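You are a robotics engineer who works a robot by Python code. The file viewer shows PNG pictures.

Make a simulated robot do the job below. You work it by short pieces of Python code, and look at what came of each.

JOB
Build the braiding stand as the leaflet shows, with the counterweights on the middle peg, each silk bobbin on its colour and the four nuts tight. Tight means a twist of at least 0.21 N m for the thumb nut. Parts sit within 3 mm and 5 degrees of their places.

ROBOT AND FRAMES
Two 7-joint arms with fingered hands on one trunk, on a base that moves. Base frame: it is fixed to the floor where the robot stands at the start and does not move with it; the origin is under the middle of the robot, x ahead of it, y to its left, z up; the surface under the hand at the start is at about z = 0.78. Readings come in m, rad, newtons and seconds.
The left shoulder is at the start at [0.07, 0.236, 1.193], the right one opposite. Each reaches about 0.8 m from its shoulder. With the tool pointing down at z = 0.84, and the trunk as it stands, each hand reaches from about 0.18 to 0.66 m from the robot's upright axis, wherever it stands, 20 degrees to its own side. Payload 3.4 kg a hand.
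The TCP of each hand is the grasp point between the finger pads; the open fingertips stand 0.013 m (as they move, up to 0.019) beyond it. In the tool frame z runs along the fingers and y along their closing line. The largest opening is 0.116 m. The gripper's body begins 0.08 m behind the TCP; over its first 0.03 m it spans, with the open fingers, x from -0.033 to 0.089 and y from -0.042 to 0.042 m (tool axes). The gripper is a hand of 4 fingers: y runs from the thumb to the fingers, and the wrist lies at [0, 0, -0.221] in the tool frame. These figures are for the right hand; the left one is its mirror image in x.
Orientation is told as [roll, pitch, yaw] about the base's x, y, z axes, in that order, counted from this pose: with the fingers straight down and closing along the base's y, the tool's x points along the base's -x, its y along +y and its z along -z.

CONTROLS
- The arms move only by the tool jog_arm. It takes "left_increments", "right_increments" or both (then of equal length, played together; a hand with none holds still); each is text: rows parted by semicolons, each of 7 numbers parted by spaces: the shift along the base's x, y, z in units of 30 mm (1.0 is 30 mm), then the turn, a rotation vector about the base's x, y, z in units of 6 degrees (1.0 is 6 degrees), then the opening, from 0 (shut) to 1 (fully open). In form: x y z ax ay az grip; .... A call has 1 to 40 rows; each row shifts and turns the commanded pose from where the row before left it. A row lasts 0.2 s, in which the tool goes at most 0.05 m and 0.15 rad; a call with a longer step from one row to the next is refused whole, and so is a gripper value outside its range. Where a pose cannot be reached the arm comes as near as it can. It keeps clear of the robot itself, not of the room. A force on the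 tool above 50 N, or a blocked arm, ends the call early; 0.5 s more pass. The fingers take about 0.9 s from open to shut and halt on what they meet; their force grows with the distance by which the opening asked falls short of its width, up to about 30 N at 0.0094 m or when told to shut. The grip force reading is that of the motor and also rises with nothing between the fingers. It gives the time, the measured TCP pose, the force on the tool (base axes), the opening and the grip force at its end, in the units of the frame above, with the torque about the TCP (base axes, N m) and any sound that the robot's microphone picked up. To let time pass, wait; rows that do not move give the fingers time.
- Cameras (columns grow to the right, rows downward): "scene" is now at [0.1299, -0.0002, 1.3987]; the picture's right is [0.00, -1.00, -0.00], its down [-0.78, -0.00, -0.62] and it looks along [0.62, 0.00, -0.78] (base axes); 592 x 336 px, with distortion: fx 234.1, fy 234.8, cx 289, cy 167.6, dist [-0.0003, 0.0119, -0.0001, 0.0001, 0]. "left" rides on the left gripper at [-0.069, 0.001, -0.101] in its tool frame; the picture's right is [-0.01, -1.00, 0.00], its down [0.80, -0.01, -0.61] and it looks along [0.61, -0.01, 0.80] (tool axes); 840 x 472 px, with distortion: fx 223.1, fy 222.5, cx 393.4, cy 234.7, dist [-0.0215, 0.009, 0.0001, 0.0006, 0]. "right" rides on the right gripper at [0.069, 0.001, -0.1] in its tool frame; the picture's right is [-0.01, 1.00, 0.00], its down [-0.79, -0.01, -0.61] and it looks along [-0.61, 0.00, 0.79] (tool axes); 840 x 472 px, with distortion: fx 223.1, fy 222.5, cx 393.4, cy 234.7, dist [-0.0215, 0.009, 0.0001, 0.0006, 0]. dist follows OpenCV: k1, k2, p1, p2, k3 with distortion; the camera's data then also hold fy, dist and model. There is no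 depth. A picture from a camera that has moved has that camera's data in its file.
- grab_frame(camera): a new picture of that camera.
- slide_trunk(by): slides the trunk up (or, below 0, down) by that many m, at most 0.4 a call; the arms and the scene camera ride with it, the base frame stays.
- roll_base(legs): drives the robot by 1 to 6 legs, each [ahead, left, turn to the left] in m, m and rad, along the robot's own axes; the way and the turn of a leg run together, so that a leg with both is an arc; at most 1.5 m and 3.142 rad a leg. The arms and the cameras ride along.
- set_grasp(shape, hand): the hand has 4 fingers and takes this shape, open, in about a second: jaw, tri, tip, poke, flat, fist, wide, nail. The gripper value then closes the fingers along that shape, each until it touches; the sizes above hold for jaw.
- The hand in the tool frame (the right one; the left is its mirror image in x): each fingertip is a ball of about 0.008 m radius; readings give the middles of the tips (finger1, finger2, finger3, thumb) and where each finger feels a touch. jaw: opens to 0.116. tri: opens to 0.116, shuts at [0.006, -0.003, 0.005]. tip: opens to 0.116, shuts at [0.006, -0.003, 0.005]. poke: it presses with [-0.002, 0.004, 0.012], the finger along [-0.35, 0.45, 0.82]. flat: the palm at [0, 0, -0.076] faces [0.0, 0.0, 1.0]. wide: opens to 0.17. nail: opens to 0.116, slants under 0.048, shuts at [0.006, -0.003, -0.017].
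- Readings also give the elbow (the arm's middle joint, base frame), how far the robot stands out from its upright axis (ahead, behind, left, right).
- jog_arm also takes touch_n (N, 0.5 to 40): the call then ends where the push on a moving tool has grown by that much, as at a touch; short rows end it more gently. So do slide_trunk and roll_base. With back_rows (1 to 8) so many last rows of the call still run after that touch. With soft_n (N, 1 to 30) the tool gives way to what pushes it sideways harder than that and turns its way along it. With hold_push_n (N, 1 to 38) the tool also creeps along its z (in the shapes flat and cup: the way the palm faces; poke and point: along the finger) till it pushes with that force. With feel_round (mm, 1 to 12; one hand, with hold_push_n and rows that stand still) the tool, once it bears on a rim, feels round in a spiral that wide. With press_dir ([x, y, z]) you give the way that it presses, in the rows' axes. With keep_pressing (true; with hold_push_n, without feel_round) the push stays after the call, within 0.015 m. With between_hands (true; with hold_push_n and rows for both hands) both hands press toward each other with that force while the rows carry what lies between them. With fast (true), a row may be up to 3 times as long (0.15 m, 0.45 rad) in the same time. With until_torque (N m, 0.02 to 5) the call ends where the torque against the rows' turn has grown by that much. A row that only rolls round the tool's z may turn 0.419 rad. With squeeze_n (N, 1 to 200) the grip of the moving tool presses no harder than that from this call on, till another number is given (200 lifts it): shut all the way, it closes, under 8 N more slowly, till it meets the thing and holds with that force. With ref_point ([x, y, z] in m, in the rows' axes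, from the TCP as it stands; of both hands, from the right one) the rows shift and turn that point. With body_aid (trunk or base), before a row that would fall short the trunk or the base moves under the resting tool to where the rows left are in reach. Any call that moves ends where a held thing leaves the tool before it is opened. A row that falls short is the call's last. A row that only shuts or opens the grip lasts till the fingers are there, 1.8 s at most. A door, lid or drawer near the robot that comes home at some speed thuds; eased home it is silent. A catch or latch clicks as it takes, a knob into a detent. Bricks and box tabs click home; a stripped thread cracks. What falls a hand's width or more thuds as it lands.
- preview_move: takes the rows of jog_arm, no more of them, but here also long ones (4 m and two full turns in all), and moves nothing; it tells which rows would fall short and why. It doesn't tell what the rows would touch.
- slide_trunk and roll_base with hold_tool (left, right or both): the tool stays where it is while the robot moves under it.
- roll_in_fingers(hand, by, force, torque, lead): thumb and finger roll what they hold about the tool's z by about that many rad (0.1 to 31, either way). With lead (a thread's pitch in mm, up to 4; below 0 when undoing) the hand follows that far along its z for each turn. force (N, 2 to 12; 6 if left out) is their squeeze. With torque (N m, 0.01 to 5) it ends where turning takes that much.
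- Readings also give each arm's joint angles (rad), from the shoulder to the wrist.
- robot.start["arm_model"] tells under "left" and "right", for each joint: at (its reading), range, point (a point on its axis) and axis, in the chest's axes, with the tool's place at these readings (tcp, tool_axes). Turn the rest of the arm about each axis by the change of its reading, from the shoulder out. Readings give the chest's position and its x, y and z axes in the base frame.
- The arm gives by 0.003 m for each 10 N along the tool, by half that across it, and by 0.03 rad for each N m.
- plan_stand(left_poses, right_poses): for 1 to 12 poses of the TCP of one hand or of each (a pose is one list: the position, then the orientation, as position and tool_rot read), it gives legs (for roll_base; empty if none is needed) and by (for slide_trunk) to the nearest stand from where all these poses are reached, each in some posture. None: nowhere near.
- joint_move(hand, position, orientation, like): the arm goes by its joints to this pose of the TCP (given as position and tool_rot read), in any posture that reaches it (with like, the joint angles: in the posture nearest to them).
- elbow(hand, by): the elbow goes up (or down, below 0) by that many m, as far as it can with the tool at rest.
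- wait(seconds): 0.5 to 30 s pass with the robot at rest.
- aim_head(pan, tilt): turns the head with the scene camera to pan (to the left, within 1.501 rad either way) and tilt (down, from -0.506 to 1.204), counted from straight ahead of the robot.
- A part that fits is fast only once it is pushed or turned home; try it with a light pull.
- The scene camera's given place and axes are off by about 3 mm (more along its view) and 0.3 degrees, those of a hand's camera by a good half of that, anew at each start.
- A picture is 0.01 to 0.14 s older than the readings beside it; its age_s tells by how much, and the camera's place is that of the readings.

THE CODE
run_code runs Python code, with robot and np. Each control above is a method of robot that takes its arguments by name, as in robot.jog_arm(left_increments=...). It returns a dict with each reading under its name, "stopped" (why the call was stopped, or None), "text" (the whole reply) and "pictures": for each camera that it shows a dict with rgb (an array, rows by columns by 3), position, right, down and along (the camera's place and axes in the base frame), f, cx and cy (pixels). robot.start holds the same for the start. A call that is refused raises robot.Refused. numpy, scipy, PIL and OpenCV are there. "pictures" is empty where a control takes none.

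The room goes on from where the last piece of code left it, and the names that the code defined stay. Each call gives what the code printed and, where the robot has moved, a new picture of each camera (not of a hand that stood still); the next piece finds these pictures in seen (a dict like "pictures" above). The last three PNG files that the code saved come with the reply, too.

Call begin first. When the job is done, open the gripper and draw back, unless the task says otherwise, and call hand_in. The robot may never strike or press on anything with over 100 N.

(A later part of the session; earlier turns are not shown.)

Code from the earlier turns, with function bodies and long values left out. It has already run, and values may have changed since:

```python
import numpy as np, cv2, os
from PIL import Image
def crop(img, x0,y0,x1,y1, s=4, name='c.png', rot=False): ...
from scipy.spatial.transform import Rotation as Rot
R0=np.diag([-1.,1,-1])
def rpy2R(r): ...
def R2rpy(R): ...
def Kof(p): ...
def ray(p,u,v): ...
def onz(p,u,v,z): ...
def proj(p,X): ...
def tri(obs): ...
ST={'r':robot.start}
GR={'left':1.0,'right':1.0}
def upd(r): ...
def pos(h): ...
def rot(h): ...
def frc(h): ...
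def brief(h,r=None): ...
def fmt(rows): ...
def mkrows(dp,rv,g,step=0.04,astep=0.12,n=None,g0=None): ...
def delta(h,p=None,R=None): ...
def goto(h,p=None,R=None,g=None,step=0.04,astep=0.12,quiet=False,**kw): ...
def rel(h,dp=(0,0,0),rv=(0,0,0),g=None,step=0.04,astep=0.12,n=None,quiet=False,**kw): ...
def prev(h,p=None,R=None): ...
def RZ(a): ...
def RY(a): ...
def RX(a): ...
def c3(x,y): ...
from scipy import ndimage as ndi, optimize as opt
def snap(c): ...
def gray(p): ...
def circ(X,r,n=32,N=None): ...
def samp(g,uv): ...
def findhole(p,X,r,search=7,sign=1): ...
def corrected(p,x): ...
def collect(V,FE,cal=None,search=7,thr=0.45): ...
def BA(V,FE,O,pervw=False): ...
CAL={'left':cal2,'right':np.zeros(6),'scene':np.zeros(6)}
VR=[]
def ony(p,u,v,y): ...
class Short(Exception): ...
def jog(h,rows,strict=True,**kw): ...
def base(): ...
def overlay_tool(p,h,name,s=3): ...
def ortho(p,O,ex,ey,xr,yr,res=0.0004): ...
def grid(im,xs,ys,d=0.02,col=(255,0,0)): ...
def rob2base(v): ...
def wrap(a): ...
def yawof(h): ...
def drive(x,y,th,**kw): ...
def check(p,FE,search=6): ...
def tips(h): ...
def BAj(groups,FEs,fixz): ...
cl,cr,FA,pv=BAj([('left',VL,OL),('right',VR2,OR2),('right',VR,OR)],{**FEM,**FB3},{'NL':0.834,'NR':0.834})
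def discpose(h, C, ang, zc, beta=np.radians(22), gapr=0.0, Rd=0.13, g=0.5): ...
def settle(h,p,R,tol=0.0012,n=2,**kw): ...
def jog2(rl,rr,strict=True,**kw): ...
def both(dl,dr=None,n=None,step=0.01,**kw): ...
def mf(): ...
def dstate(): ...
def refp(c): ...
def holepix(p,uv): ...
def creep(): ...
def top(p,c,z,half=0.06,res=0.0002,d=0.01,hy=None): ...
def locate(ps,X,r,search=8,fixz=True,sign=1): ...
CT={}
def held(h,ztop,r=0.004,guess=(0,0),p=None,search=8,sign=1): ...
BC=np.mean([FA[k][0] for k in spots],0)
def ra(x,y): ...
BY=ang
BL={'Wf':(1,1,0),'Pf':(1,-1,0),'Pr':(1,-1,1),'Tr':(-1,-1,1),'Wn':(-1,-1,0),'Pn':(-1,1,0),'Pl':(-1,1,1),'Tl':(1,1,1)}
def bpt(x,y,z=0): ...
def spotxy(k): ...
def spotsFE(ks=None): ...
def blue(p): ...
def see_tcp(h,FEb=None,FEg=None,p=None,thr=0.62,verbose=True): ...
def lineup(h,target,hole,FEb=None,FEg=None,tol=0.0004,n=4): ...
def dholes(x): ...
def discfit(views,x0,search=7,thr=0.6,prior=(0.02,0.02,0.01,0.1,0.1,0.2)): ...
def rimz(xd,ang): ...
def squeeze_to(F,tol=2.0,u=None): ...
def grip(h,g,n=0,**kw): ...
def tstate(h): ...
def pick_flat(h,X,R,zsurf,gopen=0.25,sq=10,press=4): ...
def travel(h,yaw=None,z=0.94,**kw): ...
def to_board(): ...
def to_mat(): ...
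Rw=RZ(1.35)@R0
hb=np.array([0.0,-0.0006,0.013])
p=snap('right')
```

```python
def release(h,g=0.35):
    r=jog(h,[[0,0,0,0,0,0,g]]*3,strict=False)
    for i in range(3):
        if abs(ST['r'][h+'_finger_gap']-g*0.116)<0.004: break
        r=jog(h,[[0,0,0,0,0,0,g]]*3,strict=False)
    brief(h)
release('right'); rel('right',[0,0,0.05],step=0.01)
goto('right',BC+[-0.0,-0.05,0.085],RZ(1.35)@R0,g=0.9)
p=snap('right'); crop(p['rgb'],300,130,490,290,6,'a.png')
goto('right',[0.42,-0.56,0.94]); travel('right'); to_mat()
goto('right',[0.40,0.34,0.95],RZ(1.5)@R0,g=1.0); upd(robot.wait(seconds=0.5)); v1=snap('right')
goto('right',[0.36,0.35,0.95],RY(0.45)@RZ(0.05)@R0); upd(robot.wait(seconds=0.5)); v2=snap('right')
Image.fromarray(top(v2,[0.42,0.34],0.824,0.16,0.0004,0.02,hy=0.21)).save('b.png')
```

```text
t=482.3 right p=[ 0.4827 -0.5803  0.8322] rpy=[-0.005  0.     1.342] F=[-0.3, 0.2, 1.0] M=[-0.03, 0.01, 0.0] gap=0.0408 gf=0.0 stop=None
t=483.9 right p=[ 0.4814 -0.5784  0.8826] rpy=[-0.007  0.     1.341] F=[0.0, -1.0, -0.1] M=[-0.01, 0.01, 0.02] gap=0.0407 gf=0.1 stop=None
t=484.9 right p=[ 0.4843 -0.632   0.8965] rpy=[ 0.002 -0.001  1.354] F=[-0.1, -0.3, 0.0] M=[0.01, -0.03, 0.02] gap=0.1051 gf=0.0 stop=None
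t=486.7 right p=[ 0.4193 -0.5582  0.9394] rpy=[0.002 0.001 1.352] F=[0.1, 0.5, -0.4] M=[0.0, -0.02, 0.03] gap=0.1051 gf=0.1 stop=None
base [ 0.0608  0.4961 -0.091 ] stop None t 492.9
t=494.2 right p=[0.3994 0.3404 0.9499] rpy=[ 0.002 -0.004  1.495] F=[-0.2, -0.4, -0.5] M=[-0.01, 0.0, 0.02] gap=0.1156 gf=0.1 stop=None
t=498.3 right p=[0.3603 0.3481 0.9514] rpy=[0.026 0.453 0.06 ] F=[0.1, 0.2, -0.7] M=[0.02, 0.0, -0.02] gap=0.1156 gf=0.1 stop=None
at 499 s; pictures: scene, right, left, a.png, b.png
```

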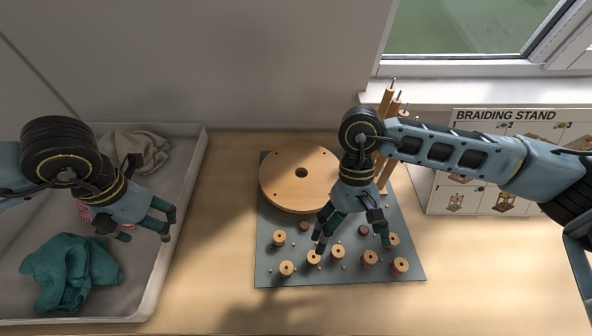

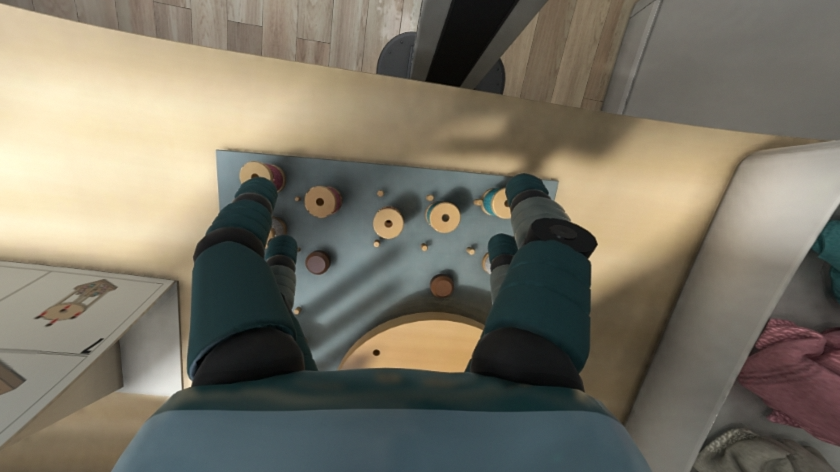

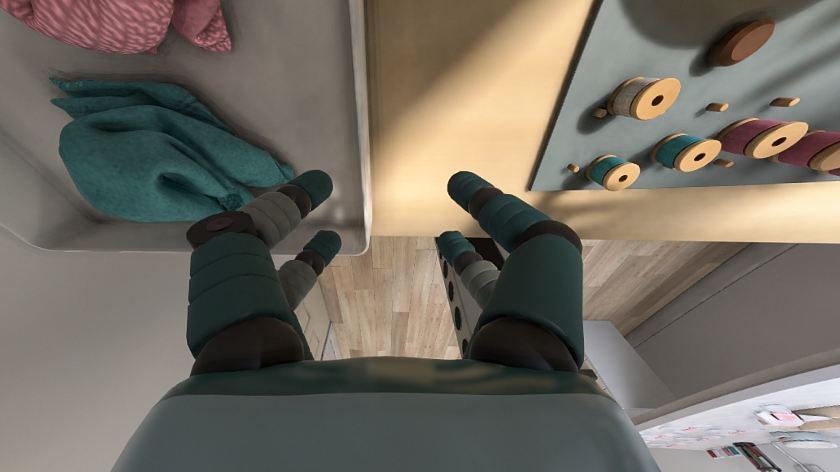

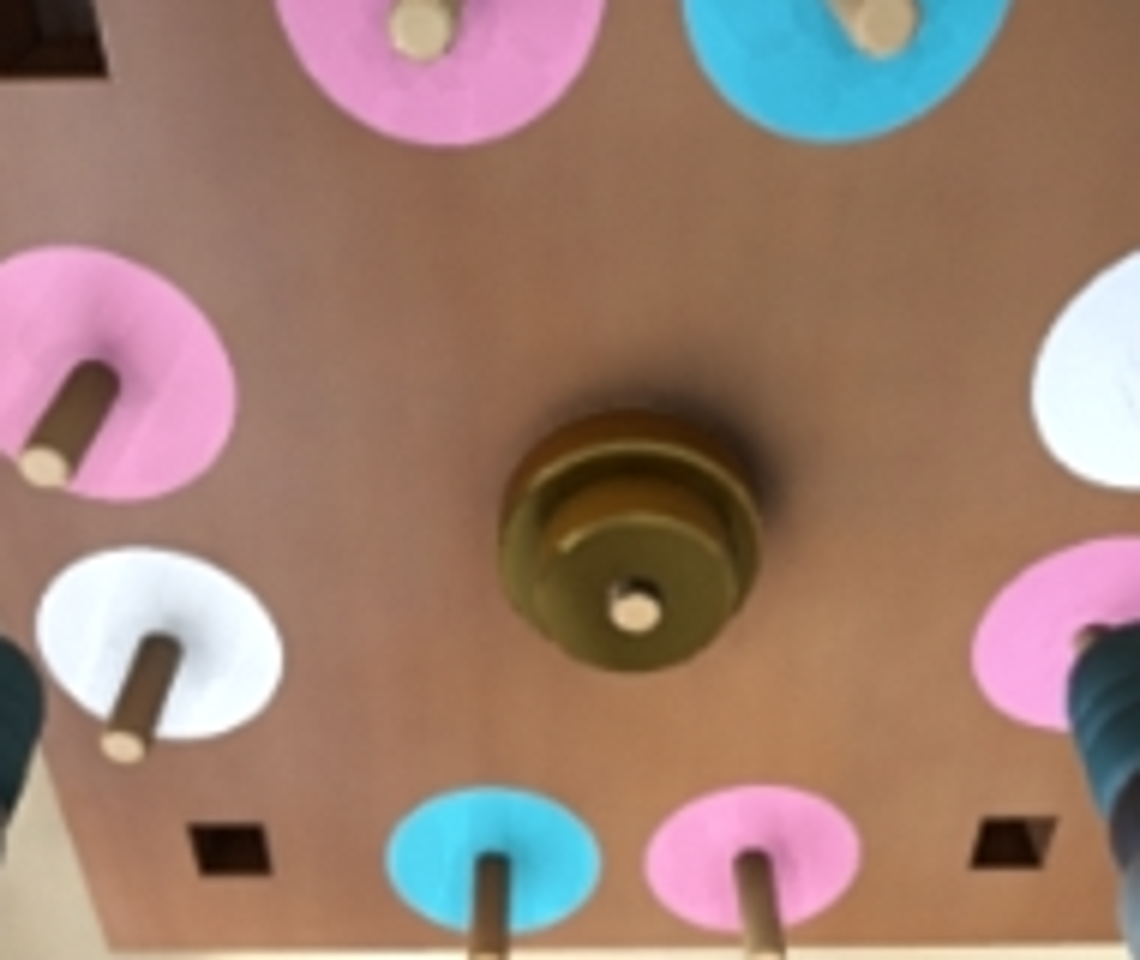

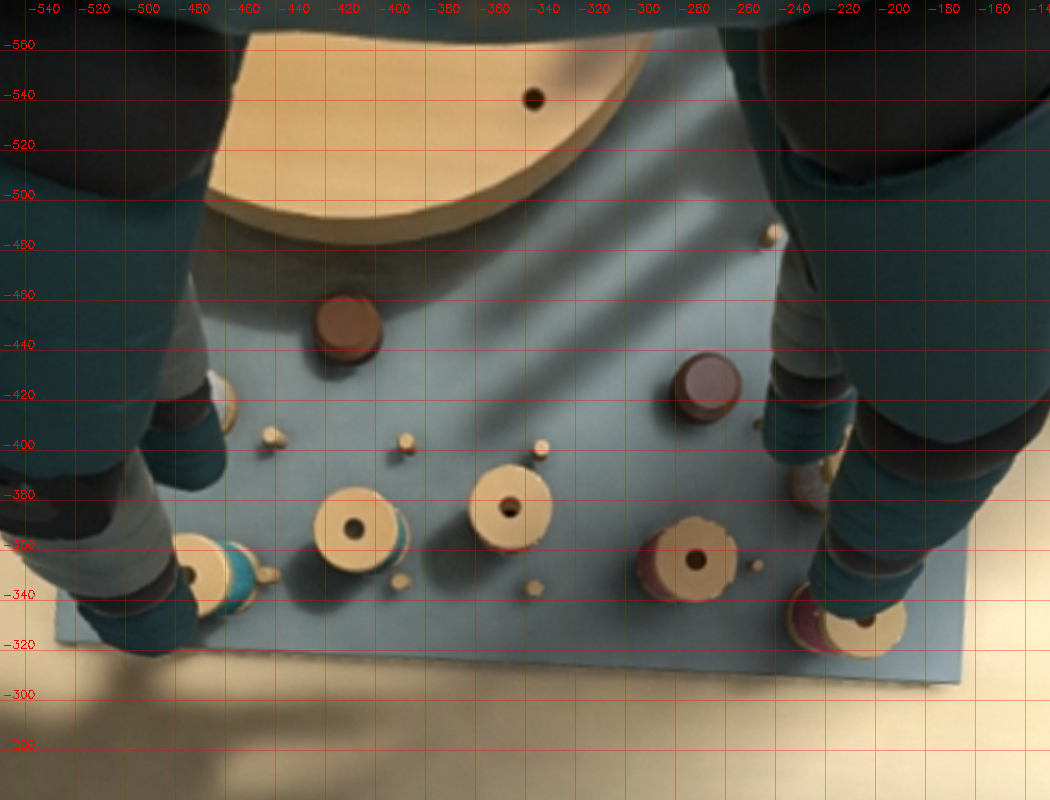

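```python
_circ=circ
def circ(X,r,n=32,N=None):
    if r>0: return _circ(X,r,n,N)
    a=-r; s=np.linspace(-0.8,0.8,n//4); o=np.ones_like(s)
    pts=np.concatenate([np.c_[o,s],np.c_[-s,o],np.c_[-o,-s],np.c_[s,-o]])*a
    return np.array(X)+np.c_[pts,np.zeros(len(pts))]@RZ(BY).T
MORT={'mFL':(1,1),'mFR':(1,-1),'mNL':(-1,1),'mNR':(-1,-1)}
def mortFE(ks=None): return {k:(bpt(MORT[k][0]*0.0778,MORT[k][1]*0.0778),-0.0072) for k in (MORT if ks is None else ks)}
for p in VR:
    q=corrected(p,cr); q.pop('g')
    print([ (k,np.round((onz(q,*f[0],BC[2])-X)[:2]*1000,1).tolist(),round(f[1],2),round(f[2],2)) for k,(X,r) in mortFE().items() for f in [findhole(q,X,r,4)] if f and f[1]>0.55])
def pick_bobbin(X0,yaw,h='right'):
    R=RZ(yaw)@R0; X=np.array([X0[0],X0[1],0.824])
    goto(h,X+[0,0,0.085],R,g=0.6,step=0.03,quiet=True); upd(robot.wait(seconds=0.5))
    X=locate([snap(h)],X,0.004,search=8)
    goto(h,X+[0,0,0.028],R,g=0.32,step=0.012,quiet=True); upd(robot.wait(seconds=0.5))
    p=snap(h); X2=locate([p],X,0.004,search=4)
    if X2 is None or np.linalg.norm(X2-X)>0.004: raise Short('bobbin unsure')
    X=(X+X2)/2
    goto(h,X+[0,0,-0.006],R,step=0.003,touch_n=3,quiet=True)
    if ST['r']['stopped']: brief(h); raise Short('touched')
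    settle(h,X+[0,0,-0.006],R,tol=0.001)
    jog(h,mkrows([0,0,0],[0,0,0],0.05,n=5,g0=GR[h])+[[0,0,0,0,0,0,0]]*4,squeeze_n=10); tstate(h)
    zt=pos(h)[2]-0.824
    rel(h,[0,0,0.025],step=0.005,quiet=True); r=upd(robot.wait(seconds=0.5)); print('load',r[h+'_mean force']); tstate(h)
    t=held(h,zt); return t
hw=pick_bobbin((0.377,0.346),1.354)
p=snap('right'); crop(p['rgb'],280,130,510,300,4,'a.png')
```

```text
[('mFL', [-1.4, -0.9], np.float64(1.11), np.float64(0.91)), ('mFR', [-1.1, 0.6], np.float64(0.97), np.float64(0.92)), ('mNL', [0.1, -1.0], np.float64(0.99), np.float64(0.98)), ('mNR', [0.4, 0.4], np.float64(0.9), np.float64(1.0))]
[('mFL', [0.4, -0.5], np.float64(1.1), np.float64(0.94)), ('mFR', [0.7, 0.3], np.float64(0.99), np.float64(0.96)), ('mNL', [1.4, -0.7], np.float64(0.98), np.float64(0.97)), ('mNR', [1.5, 0.2], np.float64(0.92), np.float64(0.98))]
[('mFL', [-1.4, -1.5], np.float64(1.1), np.float64(0.92)), ('mFR', [-0.9, 0.2], np.float64(0.98), np.float64(0.99)), ('mNL', [0.3, -1.9], np.float64(1.01), np.float64(0.96))]
[('mFL', [-1.0, -0.7], np.float64(1.05), np.float64(0.96)), ('mNL', [0.1, -0.9], np.float64(0.96), np.float64(0.97)), ('mNR', [0.1, 0.3], np.float64(0.83), np.float64(1.01))]
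[('mFL', [-0.9, -0.6], np.float64(0.96), np.float64(1.0)), ('mNL', [0.8, -0.9], np.float64(0.92), np.float64(0.98)), ('mNR', [1.1, 0.7], np.float64(0.83), np.float64(1.0))]
[('mFR', [0.1, 0.6], np.float64(0.84), np.float64(1.02)), ('mNL', [0.7, -0.5], np.float64(0.87), np.float64(1.0)), ('mNR', [0.9, 0.3], np.float64(0.84), np.float64(1.0))]
[('mFL', [-0.4, 0.4], np.float64(0.99), np.float64(0.98)), ('mFR', [-0.2, 1.8], np.float64(0.91), np.float64(0.99)), ('mNL', [1.0, 0.3], np.float64(0.89), np.float64(0.99)), ('mNR', [1.2, 1.6], np.float64(0.85), np.float64(0.99))]
   obs [0.3769 0.3443 0.824 ] 0.8 0.0041
   obs [0.3773 0.3442 0.824 ] 0.68 0.0042
t=508.2 right p=[0.3772 0.3438 0.8173] rpy=[0.007 0.001 1.354] F=[0.5, -0.7, 0.1] M=[-0.01, -0.02, 0.01] gap=0.0358 gf=0.0 stop=None
  gap 0.0192 gf 10.1 tips [[19.0, 12.7, 2.7], [-19.1, 11.8, 4.0], [-19.0, -13.3, 2.8], [18.9, -13.4, 3.3]] touch [[15.2, 7.8, 2.6], [-14.9, 8.2, 2.7], [-14.8, -8.6, 3.4], [13.9, -9.5, 2.1]]
load [-0.41, 0.19, -0.41]
  gap 0.0192 gf 10.3 tips [[19.0, 12.7, 2.7], [-19.1, 11.8, 4.0], [-19.0, -13.3, 2.8], [18.9, -13.4, 3.3]] touch [[15.2, 7.8, 2.9], [-15.5, 7.7, 2.5], [-14.6, -8.8, 3.3], [14.1, -10.3, 3.0]]
held hole (tool) [ 0.     -0.0003 -0.0067] score 0.69 r 0.0042 px [389.729 233.426]
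at 513 s; pictures: scene, right, a.png
```

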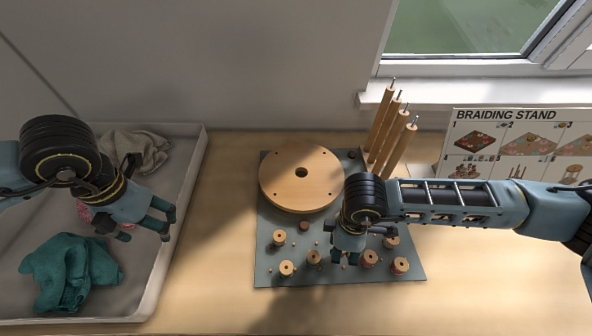

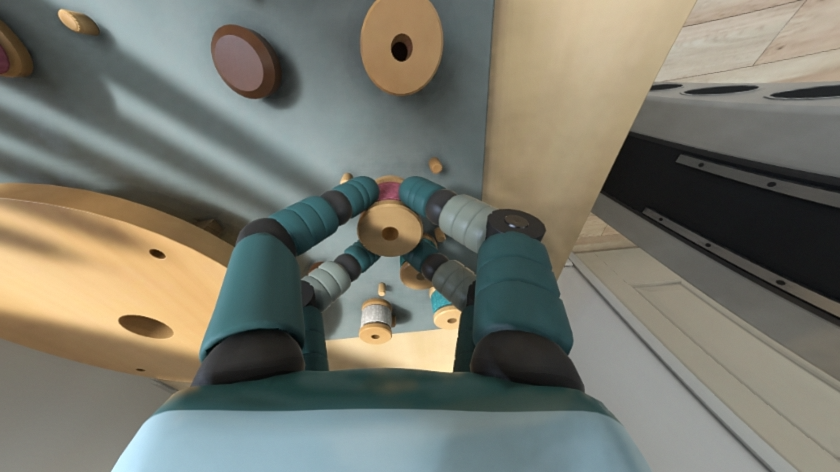

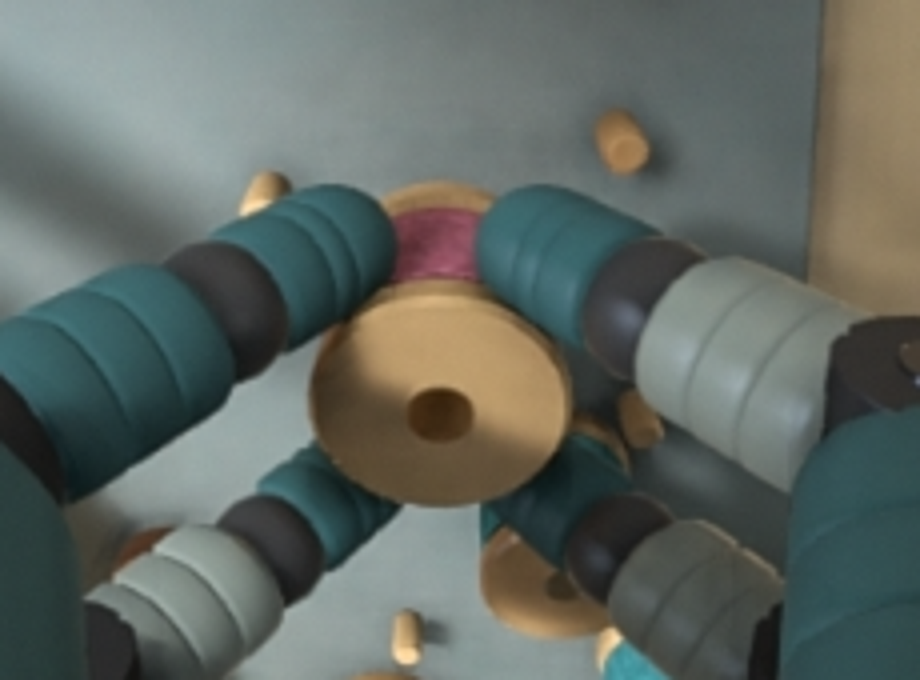

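```python
placed=[]
def mortFE(ks=None): return {k:(bpt(MORT[k][0]*0.0772,MORT[k][1]*0.0772),-0.007) for k in (MORT if ks is None else ks)}
def carry_to_board(h='right'):
    p=pos(h); goto(h,[p[0],p[1],0.93],step=0.02,quiet=True); travel(h); to_board()
def over_peg(k,hw,h='right'):
    yaw=BY+np.pi/2 if BL[k][2]==0 else BY+np.pi
    R=RZ(yaw)@R0; X=bpt(*spotxy(k)); hb=np.array([hw[0],hw[1],hw[2]+0.036])
    goto(h,X+[0,0,0.075]-R@hb,R,step=0.025,quiet=True)
    t=held(h,hw[2]); 
    if np.linalg.norm(t-hw)>0.002: raise Short('bobbin shifted')
    goto(h,X+[0,0,0.033]-R@hb,R,step=0.008,quiet=True); upd(robot.wait(seconds=0.5))
    e=lineup(h,X+[0,0,0.033],hb,spotsFE([s for s in BL if s not in placed and s!=k]),mortFE(),tol=0.0005)
    return X,hb,e
carry_to_board()
X,hb,e=over_peg('Pf',hw)
r=rel('right',[0.5*e[0],0.5*e[1],-0.040],step=0.001,touch_n=3); tstate('right'); print('bottom z',(pos('right')+rot('right')@hb)[2])
p=snap('right'); crop(p['rgb'],280,130,510,300,4,'a.png')
```

```text
base [ 0.0292 -0.3013 -0.085 ] stop None t 520.7
held hole (tool) [ 0.0002 -0.0006 -0.0067] score 1.08 r 0.0041 px [389.0594 233.2382]
  seen ['Pr', 'Tr', 'Wn', 'Pn', 'mFL', 'mFR', 'mNR'] rms 0.27 tcp seen-read mm [-1.2 -0.5  0.9]
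  err mm [-1.55  0.61 -0.45]
  seen ['Pr', 'Tr', 'Wn', 'Pn', 'mFL', 'mFR', 'mNR'] rms 0.24 tcp seen-read mm [-1.4  0.3  0.9]
  err mm [0.35 0.38 0.37]
  seen ['Pr', 'Tr', 'Wn', 'Pn', 'mFL', 'mFR', 'mNR'] rms 0.25 tcp seen-read mm [-1.4 -0.5  0.9]
  err mm [-0.83 -0.84 -0.05]
  seen ['Pr', 'Tr', 'Wn', 'Pn', 'mFL', 'mFR', 'mNR'] rms 0.27 tcp seen-read mm [-0.   0.1  0.7]
  err mm [0.13 0.02 0.57]
t=536.8 right p=[ 0.557  -0.6225  0.8378] rpy=[-0.006 -0.005  1.351] F=[0.6, 2.2, -0.1] M=[-0.03, -0.01, 0.05] gap=0.0185 gf=9.5 stop=stopped in row 38 (right hand): the force on the tool changed by as much as was asked; the commanded pose now lies on the row's line, as far along as the tool got
  gap 0.0185 gf 9.5 tips [[18.8, 10.5, 2.4], [-18.7, 12.6, 1.6], [-19.0, -13.3, 2.8], [18.7, -13.2, 3.3]] touch [[15.3, 8.0, 1.6], [-14.9, 7.8, 2.3], [-14.5, -9.8, 3.6], [13.7, -10.2, 2.7]]
bottom z 0.8085024392073543
at 537 s; pictures: scene, right, left, a.png
```

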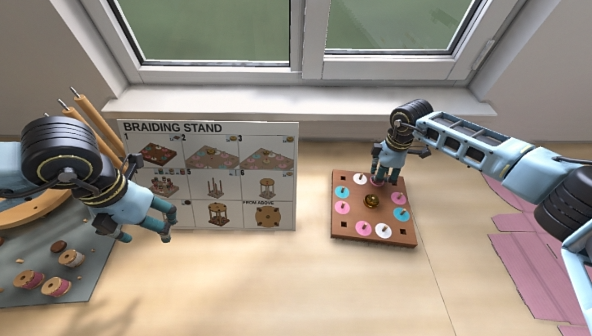

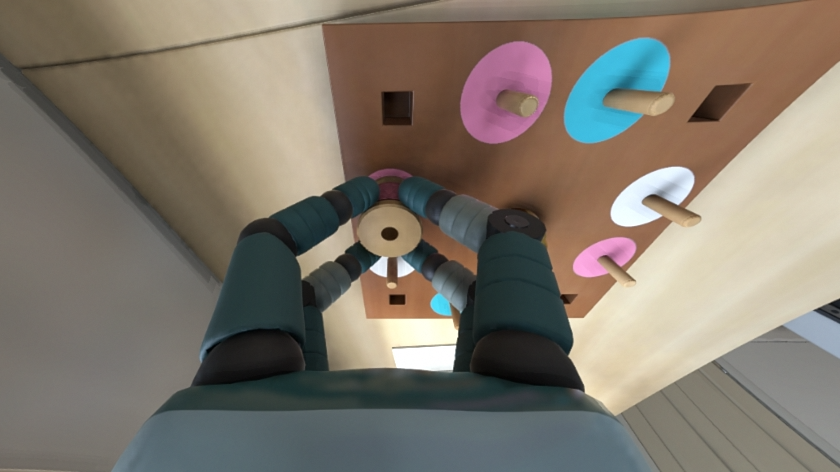

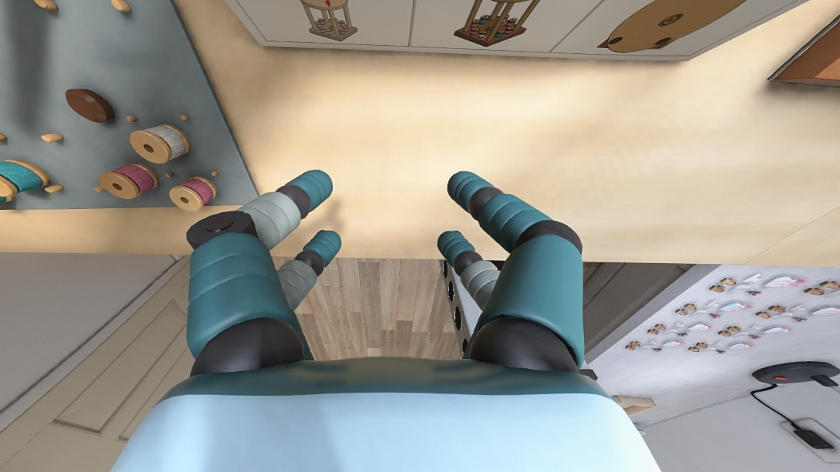

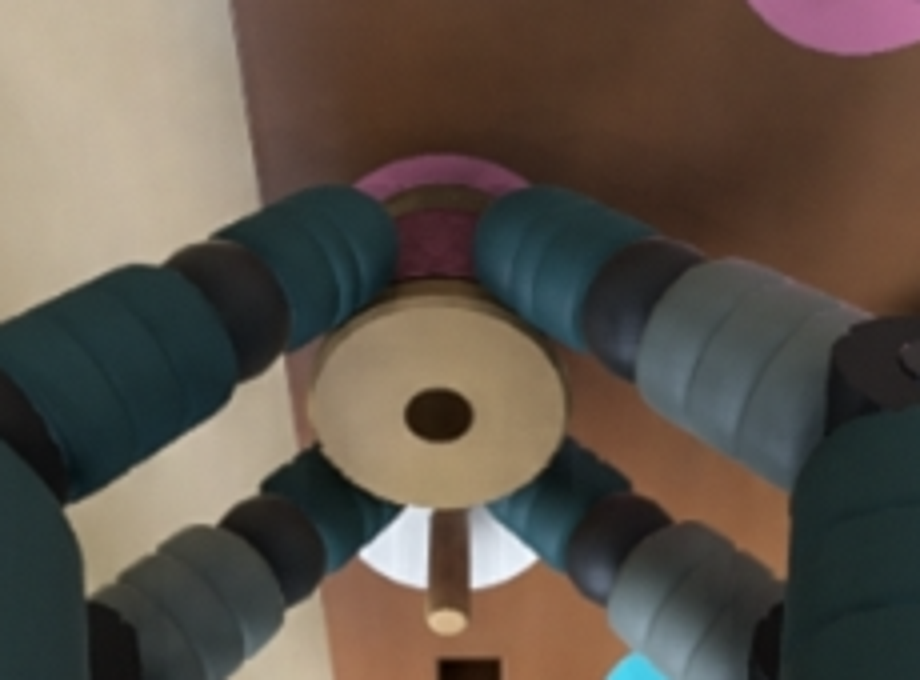

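```python
def let_go(k,h='right'):
    release(h,0.33); rel(h,[0,0,0.05],step=0.008,quiet=True); placed.append(k)
    p=snap(h); X=bpt(*spotxy(k),0.036); Y=locate([p],X,0.004,search=5); print('placed',k,'off mm',None if Y is None else np.round((Y-X)*1000,1))
    return p
p=let_go('Pf')
# refit board model
def fitboard(V):
    obs=[]
    for i,p in enumerate(V):
        q=corrected(p,CAL['right']); q.pop('g',None)
        for FE_,qq in((spotsFE(),blue(q)),(mortFE(),q)):
            for k,(X,r) in FE_.items():
                f=findhole(qq,X,r,3)
                if f and f[1]>0.68 and 0.88<f[2]<1.12: obs.append((i,k,f[0]))
    def pt(k,x):
        if k in MORT: v=(MORT[k][0]*0.0778,MORT[k][1]*0.0778)
        else:
            a,b,s=BL[k]; v=(a*x[4],b*x[5]) if s==0 else (a*x[5],b*x[4])
        return x[:3]+RZ(x[3])@np.r_[v,0]
    def res(x):
        pv=x[12:].reshape(-1,6); Q=[corrected(p,x[6:12]+pv[i]) for i,p in enumerate(V)]
        return np.r_[np.concatenate([(proj(Q[i],pt(k,x))[0]-uv)/0.15 for i,k,uv in obs]),(x[2]-0.8085)/0.0005,(x[6:12]-CAL['right'])/np.array([0.0007]*3+[0.002]*3),(pv/np.array([0.0005]*3+[0.002]*3)).ravel()]
    s=opt.least_squares(res,np.r_[BC,BY,0.0815,0.0258,CAL['right'],np.zeros(6*len(V))],loss='soft_l1',x_scale=0.001,max_nfev=30)
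    print(len(obs),s.x[:12],np.sqrt((res(s.x)[:2*len(obs)]**2).mean())*0.15); return s.x
xb=fitboard(VR); print(CAL['right'])
```

```text
t=538.4 right p=[ 0.5571 -0.6237  0.8369] rpy=[-0.006 -0.005  1.351] F=[-0.2, 0.4, 0.2] M=[0.04, -0.02, -0.01] gap=0.0381 gf=0.0 stop=None
   obs [ 0.5565 -0.6243  0.8458] 1.03 0.004
placed Pf off mm [-0.1 -1.4  0. ]
59 [ 0.4827 -0.5804  0.8083 -0.2172  0.0821  0.026   0.002  -0.0011  0.0017 -0.0005 -0.0014 -0.    ] 0.08664104722600592
[ 0.0019 -0.001   0.0022 -0.0002 -0.0021 -0.0002]
at 540 s; pictures: scene, right
```

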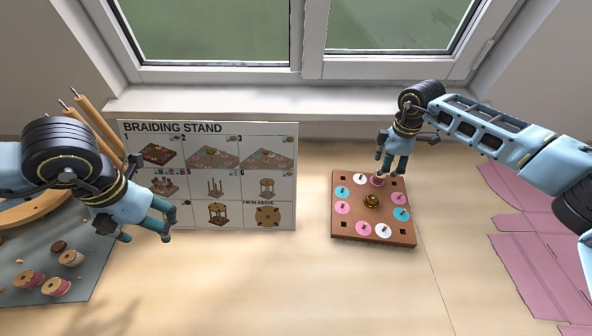

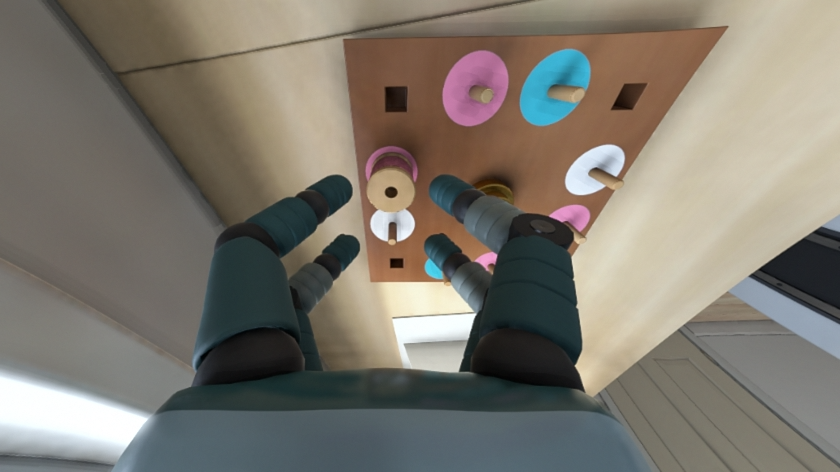

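```python
BC=xb[:3].copy(); BY=xb[3]
def setcal(h,c):
    old=CAL[h]; q=CT[h]; A=np.stack([q['right'],q['down'],q['along']],1)@Rot.from_rotvec(old[3:]).as_matrix().T
    q0=dict(q); q0['right'],q0['down'],q0['along']=A.T; q0['position']=q['position']-A@old[:3]
    CAL[h]=np.array(c); CT[h]=corrected(q0,CAL[h])
setcal('right',xb[6:12])
def spotxy(k):
    a,b,s=BL[k]; return (a*0.0821,b*0.026) if s==0 else (a*0.026,b*0.0821)
def mortFE(ks=None): return {k:(bpt(MORT[k][0]*0.0778,MORT[k][1]*0.0778),-0.007) for k in (MORT if ks is None else ks)}
def back_to_mat(h='right'):
    p=pos(h); goto(h,[p[0],p[1],0.93],step=0.02,quiet=True); travel(h); to_mat()
def lower_bobbin(k,hb,e,h='right'):
    r=rel(h,[0.5*e[0],0.5*e[1],-0.040],step=0.001,touch_n=3); zb=(pos(h)+rot(h)@hb)[2]; print('bottom z',round(zb,4))
    if zb>BC[2]+0.0025: raise Short('not seated')
def bobbin(X0,k,yaw=1.354):
    global hw,hb,e
    back_to_mat(); hw=pick_bobbin(X0,yaw)
    p=snap('right'); crop(p['rgb'],280,130,510,300,3,'a.png')
    carry_to_board(); X,hb,e=over_peg(k,hw); lower_bobbin(k,hb,e); let_go(k)
bobbin((0.428,0.4876),'Wf')
```

```text
base [ 0.062   0.4966 -0.087 ] stop None t 549.0
   obs [0.4272 0.4865 0.824 ] 0.79 0.0041
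   obs [0.4275 0.4866 0.824 ] 0.65 0.0042
t=558.8 right p=[0.4284 0.4871 0.8188] rpy=[ 0.005 -0.001  1.356] F=[-1.1, -0.6, -0.5] M=[-0.01, -0.04, 0.0] gap=0.0361 gf=0.0 stop=None
  gap 0.0172 gf 10.3 tips [[19.0, 13.4, 2.1], [-19.3, 10.2, 1.7], [-19.0, -10.8, 2.4], [19.3, -13.7, 3.8]] touch [[14.9, 8.8, 3.4], [-13.9, 6.8, 2.7], [-13.7, -9.9, 2.3], [15.1, -9.7, 2.5]]
load [-0.19, -0.07, -0.93]
  gap 0.0172 gf 10.4 tips [[19.0, 13.4, 2.1], [-19.3, 10.2, 1.7], [-19.0, -10.8, 2.4], [19.3, -13.7, 3.8]] touch [[15.0, 8.4, 3.3], [-14.3, 7.3, 2.3], [-13.7, -9.7, 2.7], [14.9, -10.1, 2.6]]
held hole (tool) [ 0.0007 -0.0008 -0.0052] score 0.69 r 0.0044 px [388.5952 230.9729]
base [ 0.0302 -0.3095 -0.092 ] stop None t 573.6
held hole (tool) [ 0.0003 -0.0011 -0.0052] score 1.08 r 0.0042 px [387.8976 231.6038]
  seen ['Wn', 'Pn', 'mNL'] rms 0.16 tcp seen-read mm [-0.3  0.2 -0.2]
  err mm [-1.35 -0.38 -0.25]
  seen ['Wn', 'Pn', 'mFL', 'mNL'] rms 2.71 tcp seen-read mm [-1.6 -0.7  0.7]
  err mm [ 0.86 -0.17  0.46]
  seen ['Wn', 'Pn', 'mNL'] rms 0.14 tcp seen-read mm [ 1.6 -0.9 -0.6]
  err mm [-1.5   1.12 -1.13]
  seen ['Wn', 'Pn', 'mNL'] rms 0.15 tcp seen-read mm [ 0.1 -0.2  0.3]
  err mm [ 0.05 -0.52 -1.58]
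t=590.9 right p=[ 0.5685 -0.5713  0.8379] rpy=[-0.005  0.     1.356] F=[0.1, 0.4, 1.1] M=[-0.04, 0.01, 0.02] gap=0.0188 gf=10.4 stop=stopped in row 39 (right hand): the force on the tool changed by as much as was asked; the commanded pose now lies on the row's line, as far along as the tool got
bottom z 0.8071
t=592.3 right p=[ 0.5671 -0.5701  0.8372] rpy=[-0.005 -0.002  1.356] F=[0.1, 1.1, -0.1] M=[0.0, -0.01, -0.03] gap=0.0374 gf=0.1 stop=None
   obs [ 0.5671 -0.5735  0.8443] 0.98 0.0041
placed Wf off mm [-1.4 -0.8  0. ]
at 594 s; pictures: scene, right, left, a.png
```

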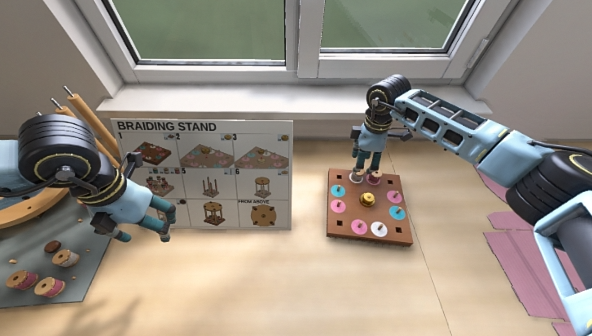

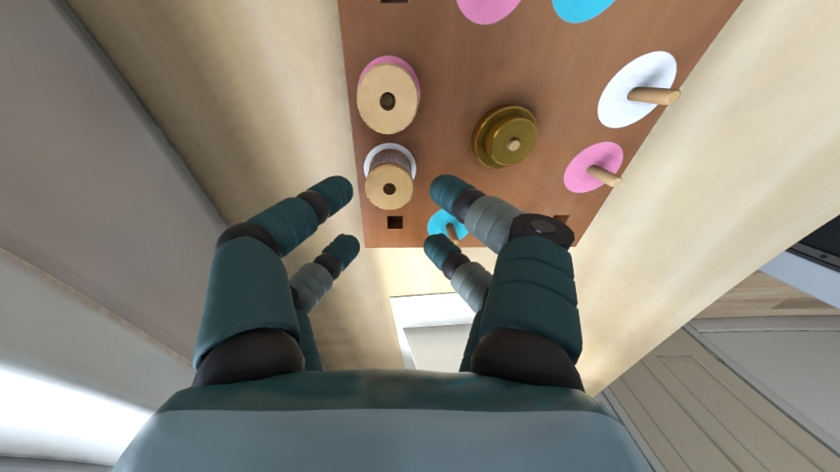

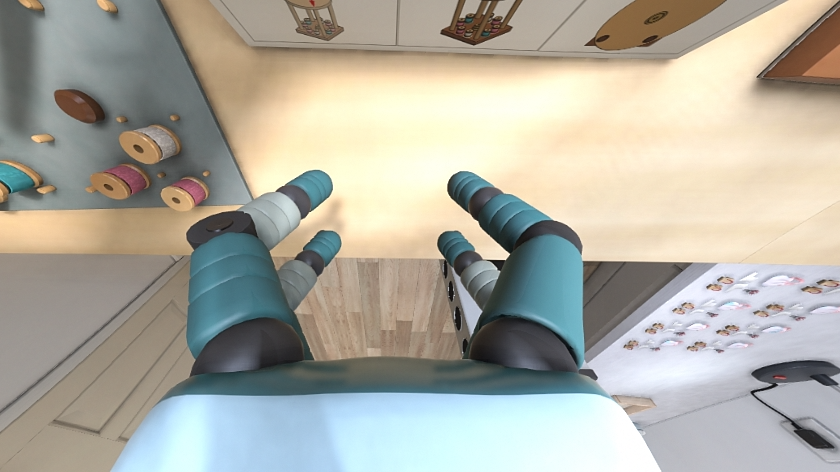

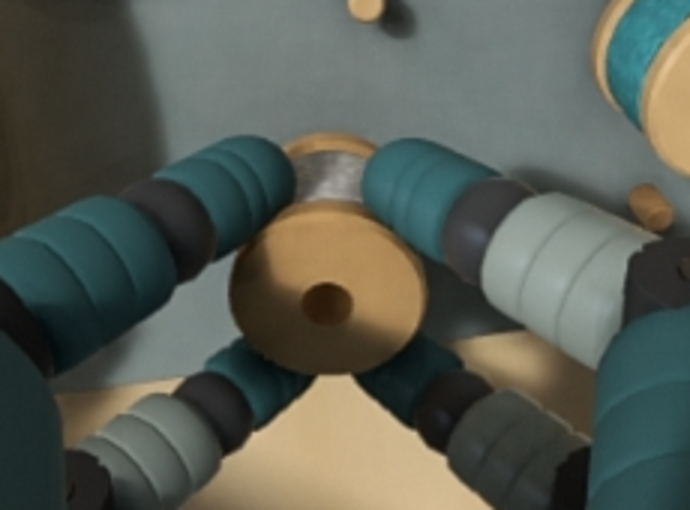

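```python
def lineup(h,target,hole,FEb=None,FEg=None,tol=0.0005,n=6):
    for i in range(n):
        t,R=see_tcp(h,FEb,FEg,verbose=(i==0)); e=np.array(target)-(t+R@hole); print('  err mm',np.round(e*1000,2))
        if np.linalg.norm(e[:2])<tol or i==n-1: break
        rel(h,[0.65*e[0],0.65*e[1],0],quiet=True); upd(robot.wait(seconds=0.5))
    return e
bobbin((0.349,0.4764),'Tl')
```

```text
base [ 0.0584  0.4954 -0.094 ] stop None t 602.2
   obs [0.349 0.476 0.824] 0.82 0.004
   obs [0.3505 0.476  0.824 ] 0.6 0.0041
t=611.6 right p=[0.3512 0.4759 0.8188] rpy=[0.    0.    1.354] F=[-0.3, -0.2, 0.3] M=[0.01, -0.01, 0.01] gap=0.0353 gf=0.0 stop=None
  gap 0.0156 gf 7.6 tips [[20.0, 11.2, 3.1], [-19.6, 11.1, 3.0], [-19.0, -12.2, 2.6], [19.0, -12.8, 2.8]] touch [[12.6, 8.7, 3.1], [-14.7, 8.1, 2.6], [-13.4, -9.7, 3.9], [14.7, -9.7, 3.0]]
load [0.07, 0.01, -0.56]
  gap 0.0133 gf 7.0 tips [[19.0, 12.0, 2.5], [-19.6, 11.1, 3.0], [-18.7, -12.4, 4.0], [19.0, -12.8, 2.8]] touch [[14.6, 9.4, 3.5], [-14.0, 7.8, 3.5], [-14.6, -9.2, 4.1], [14.2, -9.4, 3.7]]
held hole (tool) [ 0.0005 -0.0005 -0.0046] score 0.7 r 0.0043 px [389.0617 230.5956]
base [ 0.0357 -0.2863 -0.088 ] stop None t 626.6
held hole (tool) [ 0.0003 -0.0006 -0.0046] score 0.87 r 0.0043 px [388.989  230.7992]
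  seen ['Pr', 'Tr', 'mFL', 'mNL'] rms 0.09 tcp seen-read mm [-0.9 -0.1 -0. ]
  err mm [2.52 0.72 0.01]
  err mm [ 1.34  0.44 -0.45]
  err mm [ 0.44 -0.01  0.09]
t=643.3 right p=[ 0.5258 -0.5055  0.8375] rpy=[-0.003 -0.001  2.921] F=[0.2, 0.0, 1.2] M=[0.01, 0.0, -0.02] gap=0.0144 gf=9.1 stop=stopped in row 37 (right hand): the force on the tool changed by as much as was asked; the commanded pose now lies on the row's line, as far along as the tool got
bottom z 0.8061
t=644.9 right p=[ 0.5255 -0.5054  0.8371] rpy=[-0.003 -0.002  2.921] F=[-0.4, -0.7, 0.2] M=[0.01, 0.02, -0.01] gap=0.0375 gf=0.0 stop=None
   obs [ 0.5253 -0.5063  0.8443] 0.87 0.0041
placed Tl off mm [-0.5 -0.5  0. ]
at 647 s; pictures: scene, right, left, a.png
```

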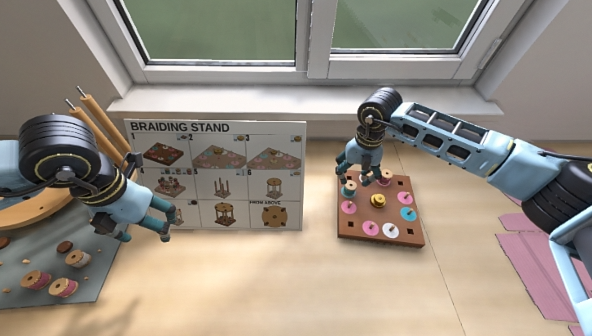

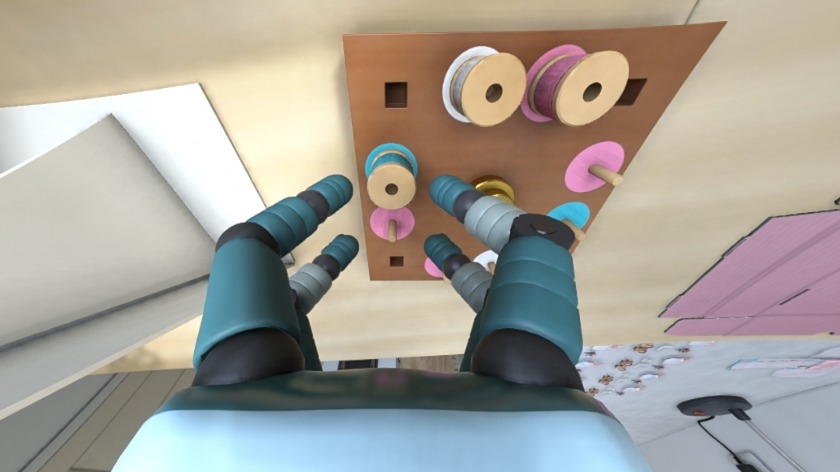

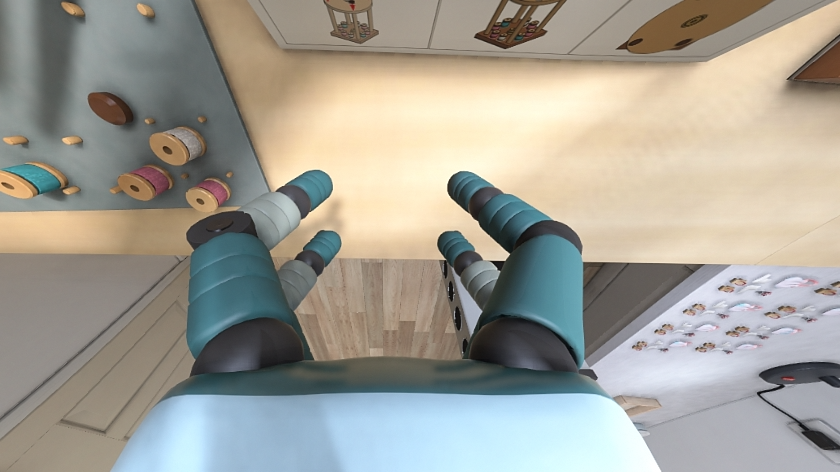

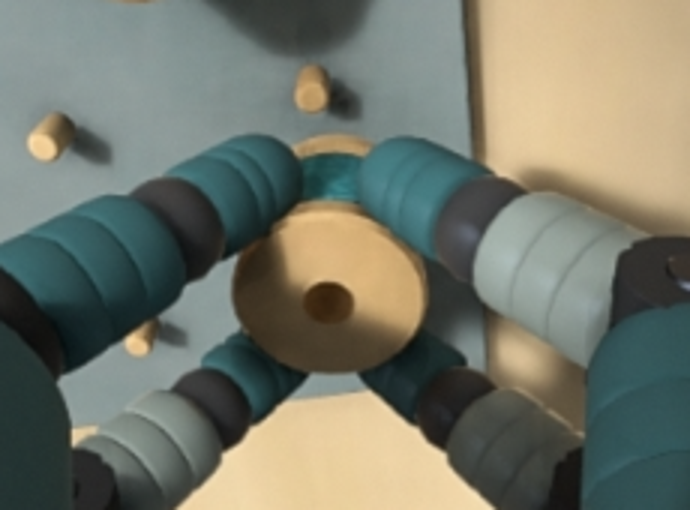

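```python
bobbin((0.368,0.409),'Tr')
bobbin((0.3558,0.2712),'Pn')
```

```text
base [ 0.0617  0.4972 -0.085 ] stop None t 654.5
   obs [0.3682 0.4077 0.824 ] 0.89 0.0041
   obs [0.3685 0.4089 0.824 ] 0.78 0.0042
t=664.5 right p=[0.3701 0.4097 0.8175] rpy=[-0.001 -0.001  1.351] F=[-0.3, -0.2, 0.3] M=[-0.01, -0.01, -0.03] gap=0.038 gf=0.0 stop=None
  gap 0.017 gf 10.4 tips [[19.0, 12.4, 2.9], [-19.2, 7.4, 1.8], [-18.8, -9.2, 1.1], [19.2, -14.1, 3.3]] touch [[13.3, 8.2, 3.3], [-14.3, 4.1, 1.9], [-15.2, -7.7, 4.8], [15.2, -11.8, 2.9]]
load [-0.15, -0.37, -0.19]
  gap 0.0167 gf 9.8 tips [[19.0, 12.4, 2.9], [-19.2, 7.4, 1.8], [-18.8, -9.2, 1.1], [19.2, -14.1, 3.3]] touch [[14.0, 9.3, 2.4], [-14.4, 3.7, 2.4], [-15.4, -7.6, 4.3], [14.1, -9.7, 2.8]]
held hole (tool) [ 0.0004 -0.0016 -0.0066] score 0.91 r 0.0042 px [386.8646 233.0634]
base [ 0.0256 -0.3041 -0.088 ] stop None t 678.4
held hole (tool) [ 0.0004 -0.0018 -0.0066] score 0.83 r 0.0043 px [386.4561 233.1119]
  seen ['Pr', 'Pl', 'mNL', 'mNR'] rms 1.37 tcp seen-read mm [-1.2 -0.3  0.1]
  err mm [2.07 1.48 1.11]
  err mm [0.05 0.79 0.31]
  err mm [-0.04 -0.21  0.84]
t=695.0 right p=[ 0.439  -0.6556  0.8366] rpy=[-0.005  0.004  2.929] F=[-0.2, -0.9, 2.7] M=[0.02, 0.04, 0.01] gap=0.0152 gf=10.6 stop=stopped in row 37 (right hand): the force on the tool changed by as much as was asked; the commanded pose now lies on the row's line, as far along as the tool got
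bottom z 0.8072
t=696.7 right p=[ 0.4394 -0.6564  0.8355] rpy=[-0.005  0.004  2.929] F=[-0.3, 0.9, 0.1] M=[0.01, 0.0, 0.01] gap=0.0379 gf=0.0 stop=None
   obs [ 0.4396 -0.6555  0.8443] 0.87 0.0041
placed Tr off mm [ 0.  -0.5  0. ]
base [ 0.054   0.4789 -0.081 ] stop None t 705.9
   obs [0.3556 0.2712 0.824 ] 0.86 0.0041
   obs [0.3569 0.2706 0.824 ] 0.79 0.0041
t=715.9 right p=[0.3551 0.2696 0.8189] rpy=[-0.006 -0.001  1.353] F=[0.4, 0.0, -0.1] M=[-0.02, 0.02, -0.01] gap=0.036 gf=0.1 stop=None
  gap 0.0156 gf 10.3 tips [[19.6, 10.7, 3.1], [-19.8, 9.0, 1.5], [-18.9, -10.9, 2.7], [18.9, -13.0, 3.1]] touch [[14.0, 8.1, 3.2], [-13.0, 8.2, 1.9], [-15.4, -8.5, 2.4], [14.7, -10.3, 2.8]]
load [0.11, -0.28, -0.21]
  gap 0.0155 gf 10.5 tips [[19.6, 10.7, 3.1], [-19.8, 9.0, 1.5], [-18.9, -10.9, 2.7], [18.9, -13.0, 3.1]] touch [[14.2, 8.0, 2.1], [-14.2, 7.8, 2.5], [-14.5, -8.0, 2.9], [14.0, -9.5, 2.4]]
held hole (tool) [-0.0008 -0.0004 -0.0051] score 0.71 r 0.0043 px [389.4292 233.0968]
base [ 0.0311 -0.3042 -0.09  ] stop None t 727.2
held hole (tool) [-0.0008 -0.0005 -0.0051] score 1.13 r 0.0041 px [389.191  233.1266]
  seen ['Wn', 'mFL', 'mNL'] rms 1.13 tcp seen-read mm [-0.4  0.4  1.2]
  err mm [-0.24  2.71  0.18]
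  err mm [-0.21  1.32 -0.1 ]
  err mm [-0.31  0.07  0.74]
t=737.2 right p=[ 0.4076 -0.5376  0.862 ] rpy=[-0.005  0.006  1.355] F=[0.4, 1.8, 0.4] M=[0.07, -0.02, -0.03] gap=0.0152 gf=9.4 stop=stopped in row 13 (right hand): the force on the tool changed by as much as was asked; the commanded pose now lies on the row's line, as far along as the tool got
bottom z 0.8311
Traceback (most recent call last):
  File "code67", line 3, in <module>
    bobbin((0.3558,0.2712),'Pn')
    ~~~~~~^^^^^^^^^^^^^^^^^^^^^^
  File "code65", line 20, in bobbin
    carry_to_board(); X,hb,e=over_peg(k,hw); lower_bobbin(k,hb,e); let_go(k)
                                             ~~~~~~~~~~~~^^^^^^^^
  File "code65", line 15, in lower_bobbin
    if zb>BC[2]+0.0025: raise Short('not seated')
                        ^^^^^^^^^^^^^^^^^^^^^^^^^
Short: not seated
at 737 s; pictures: scene, right, left, a.png
```

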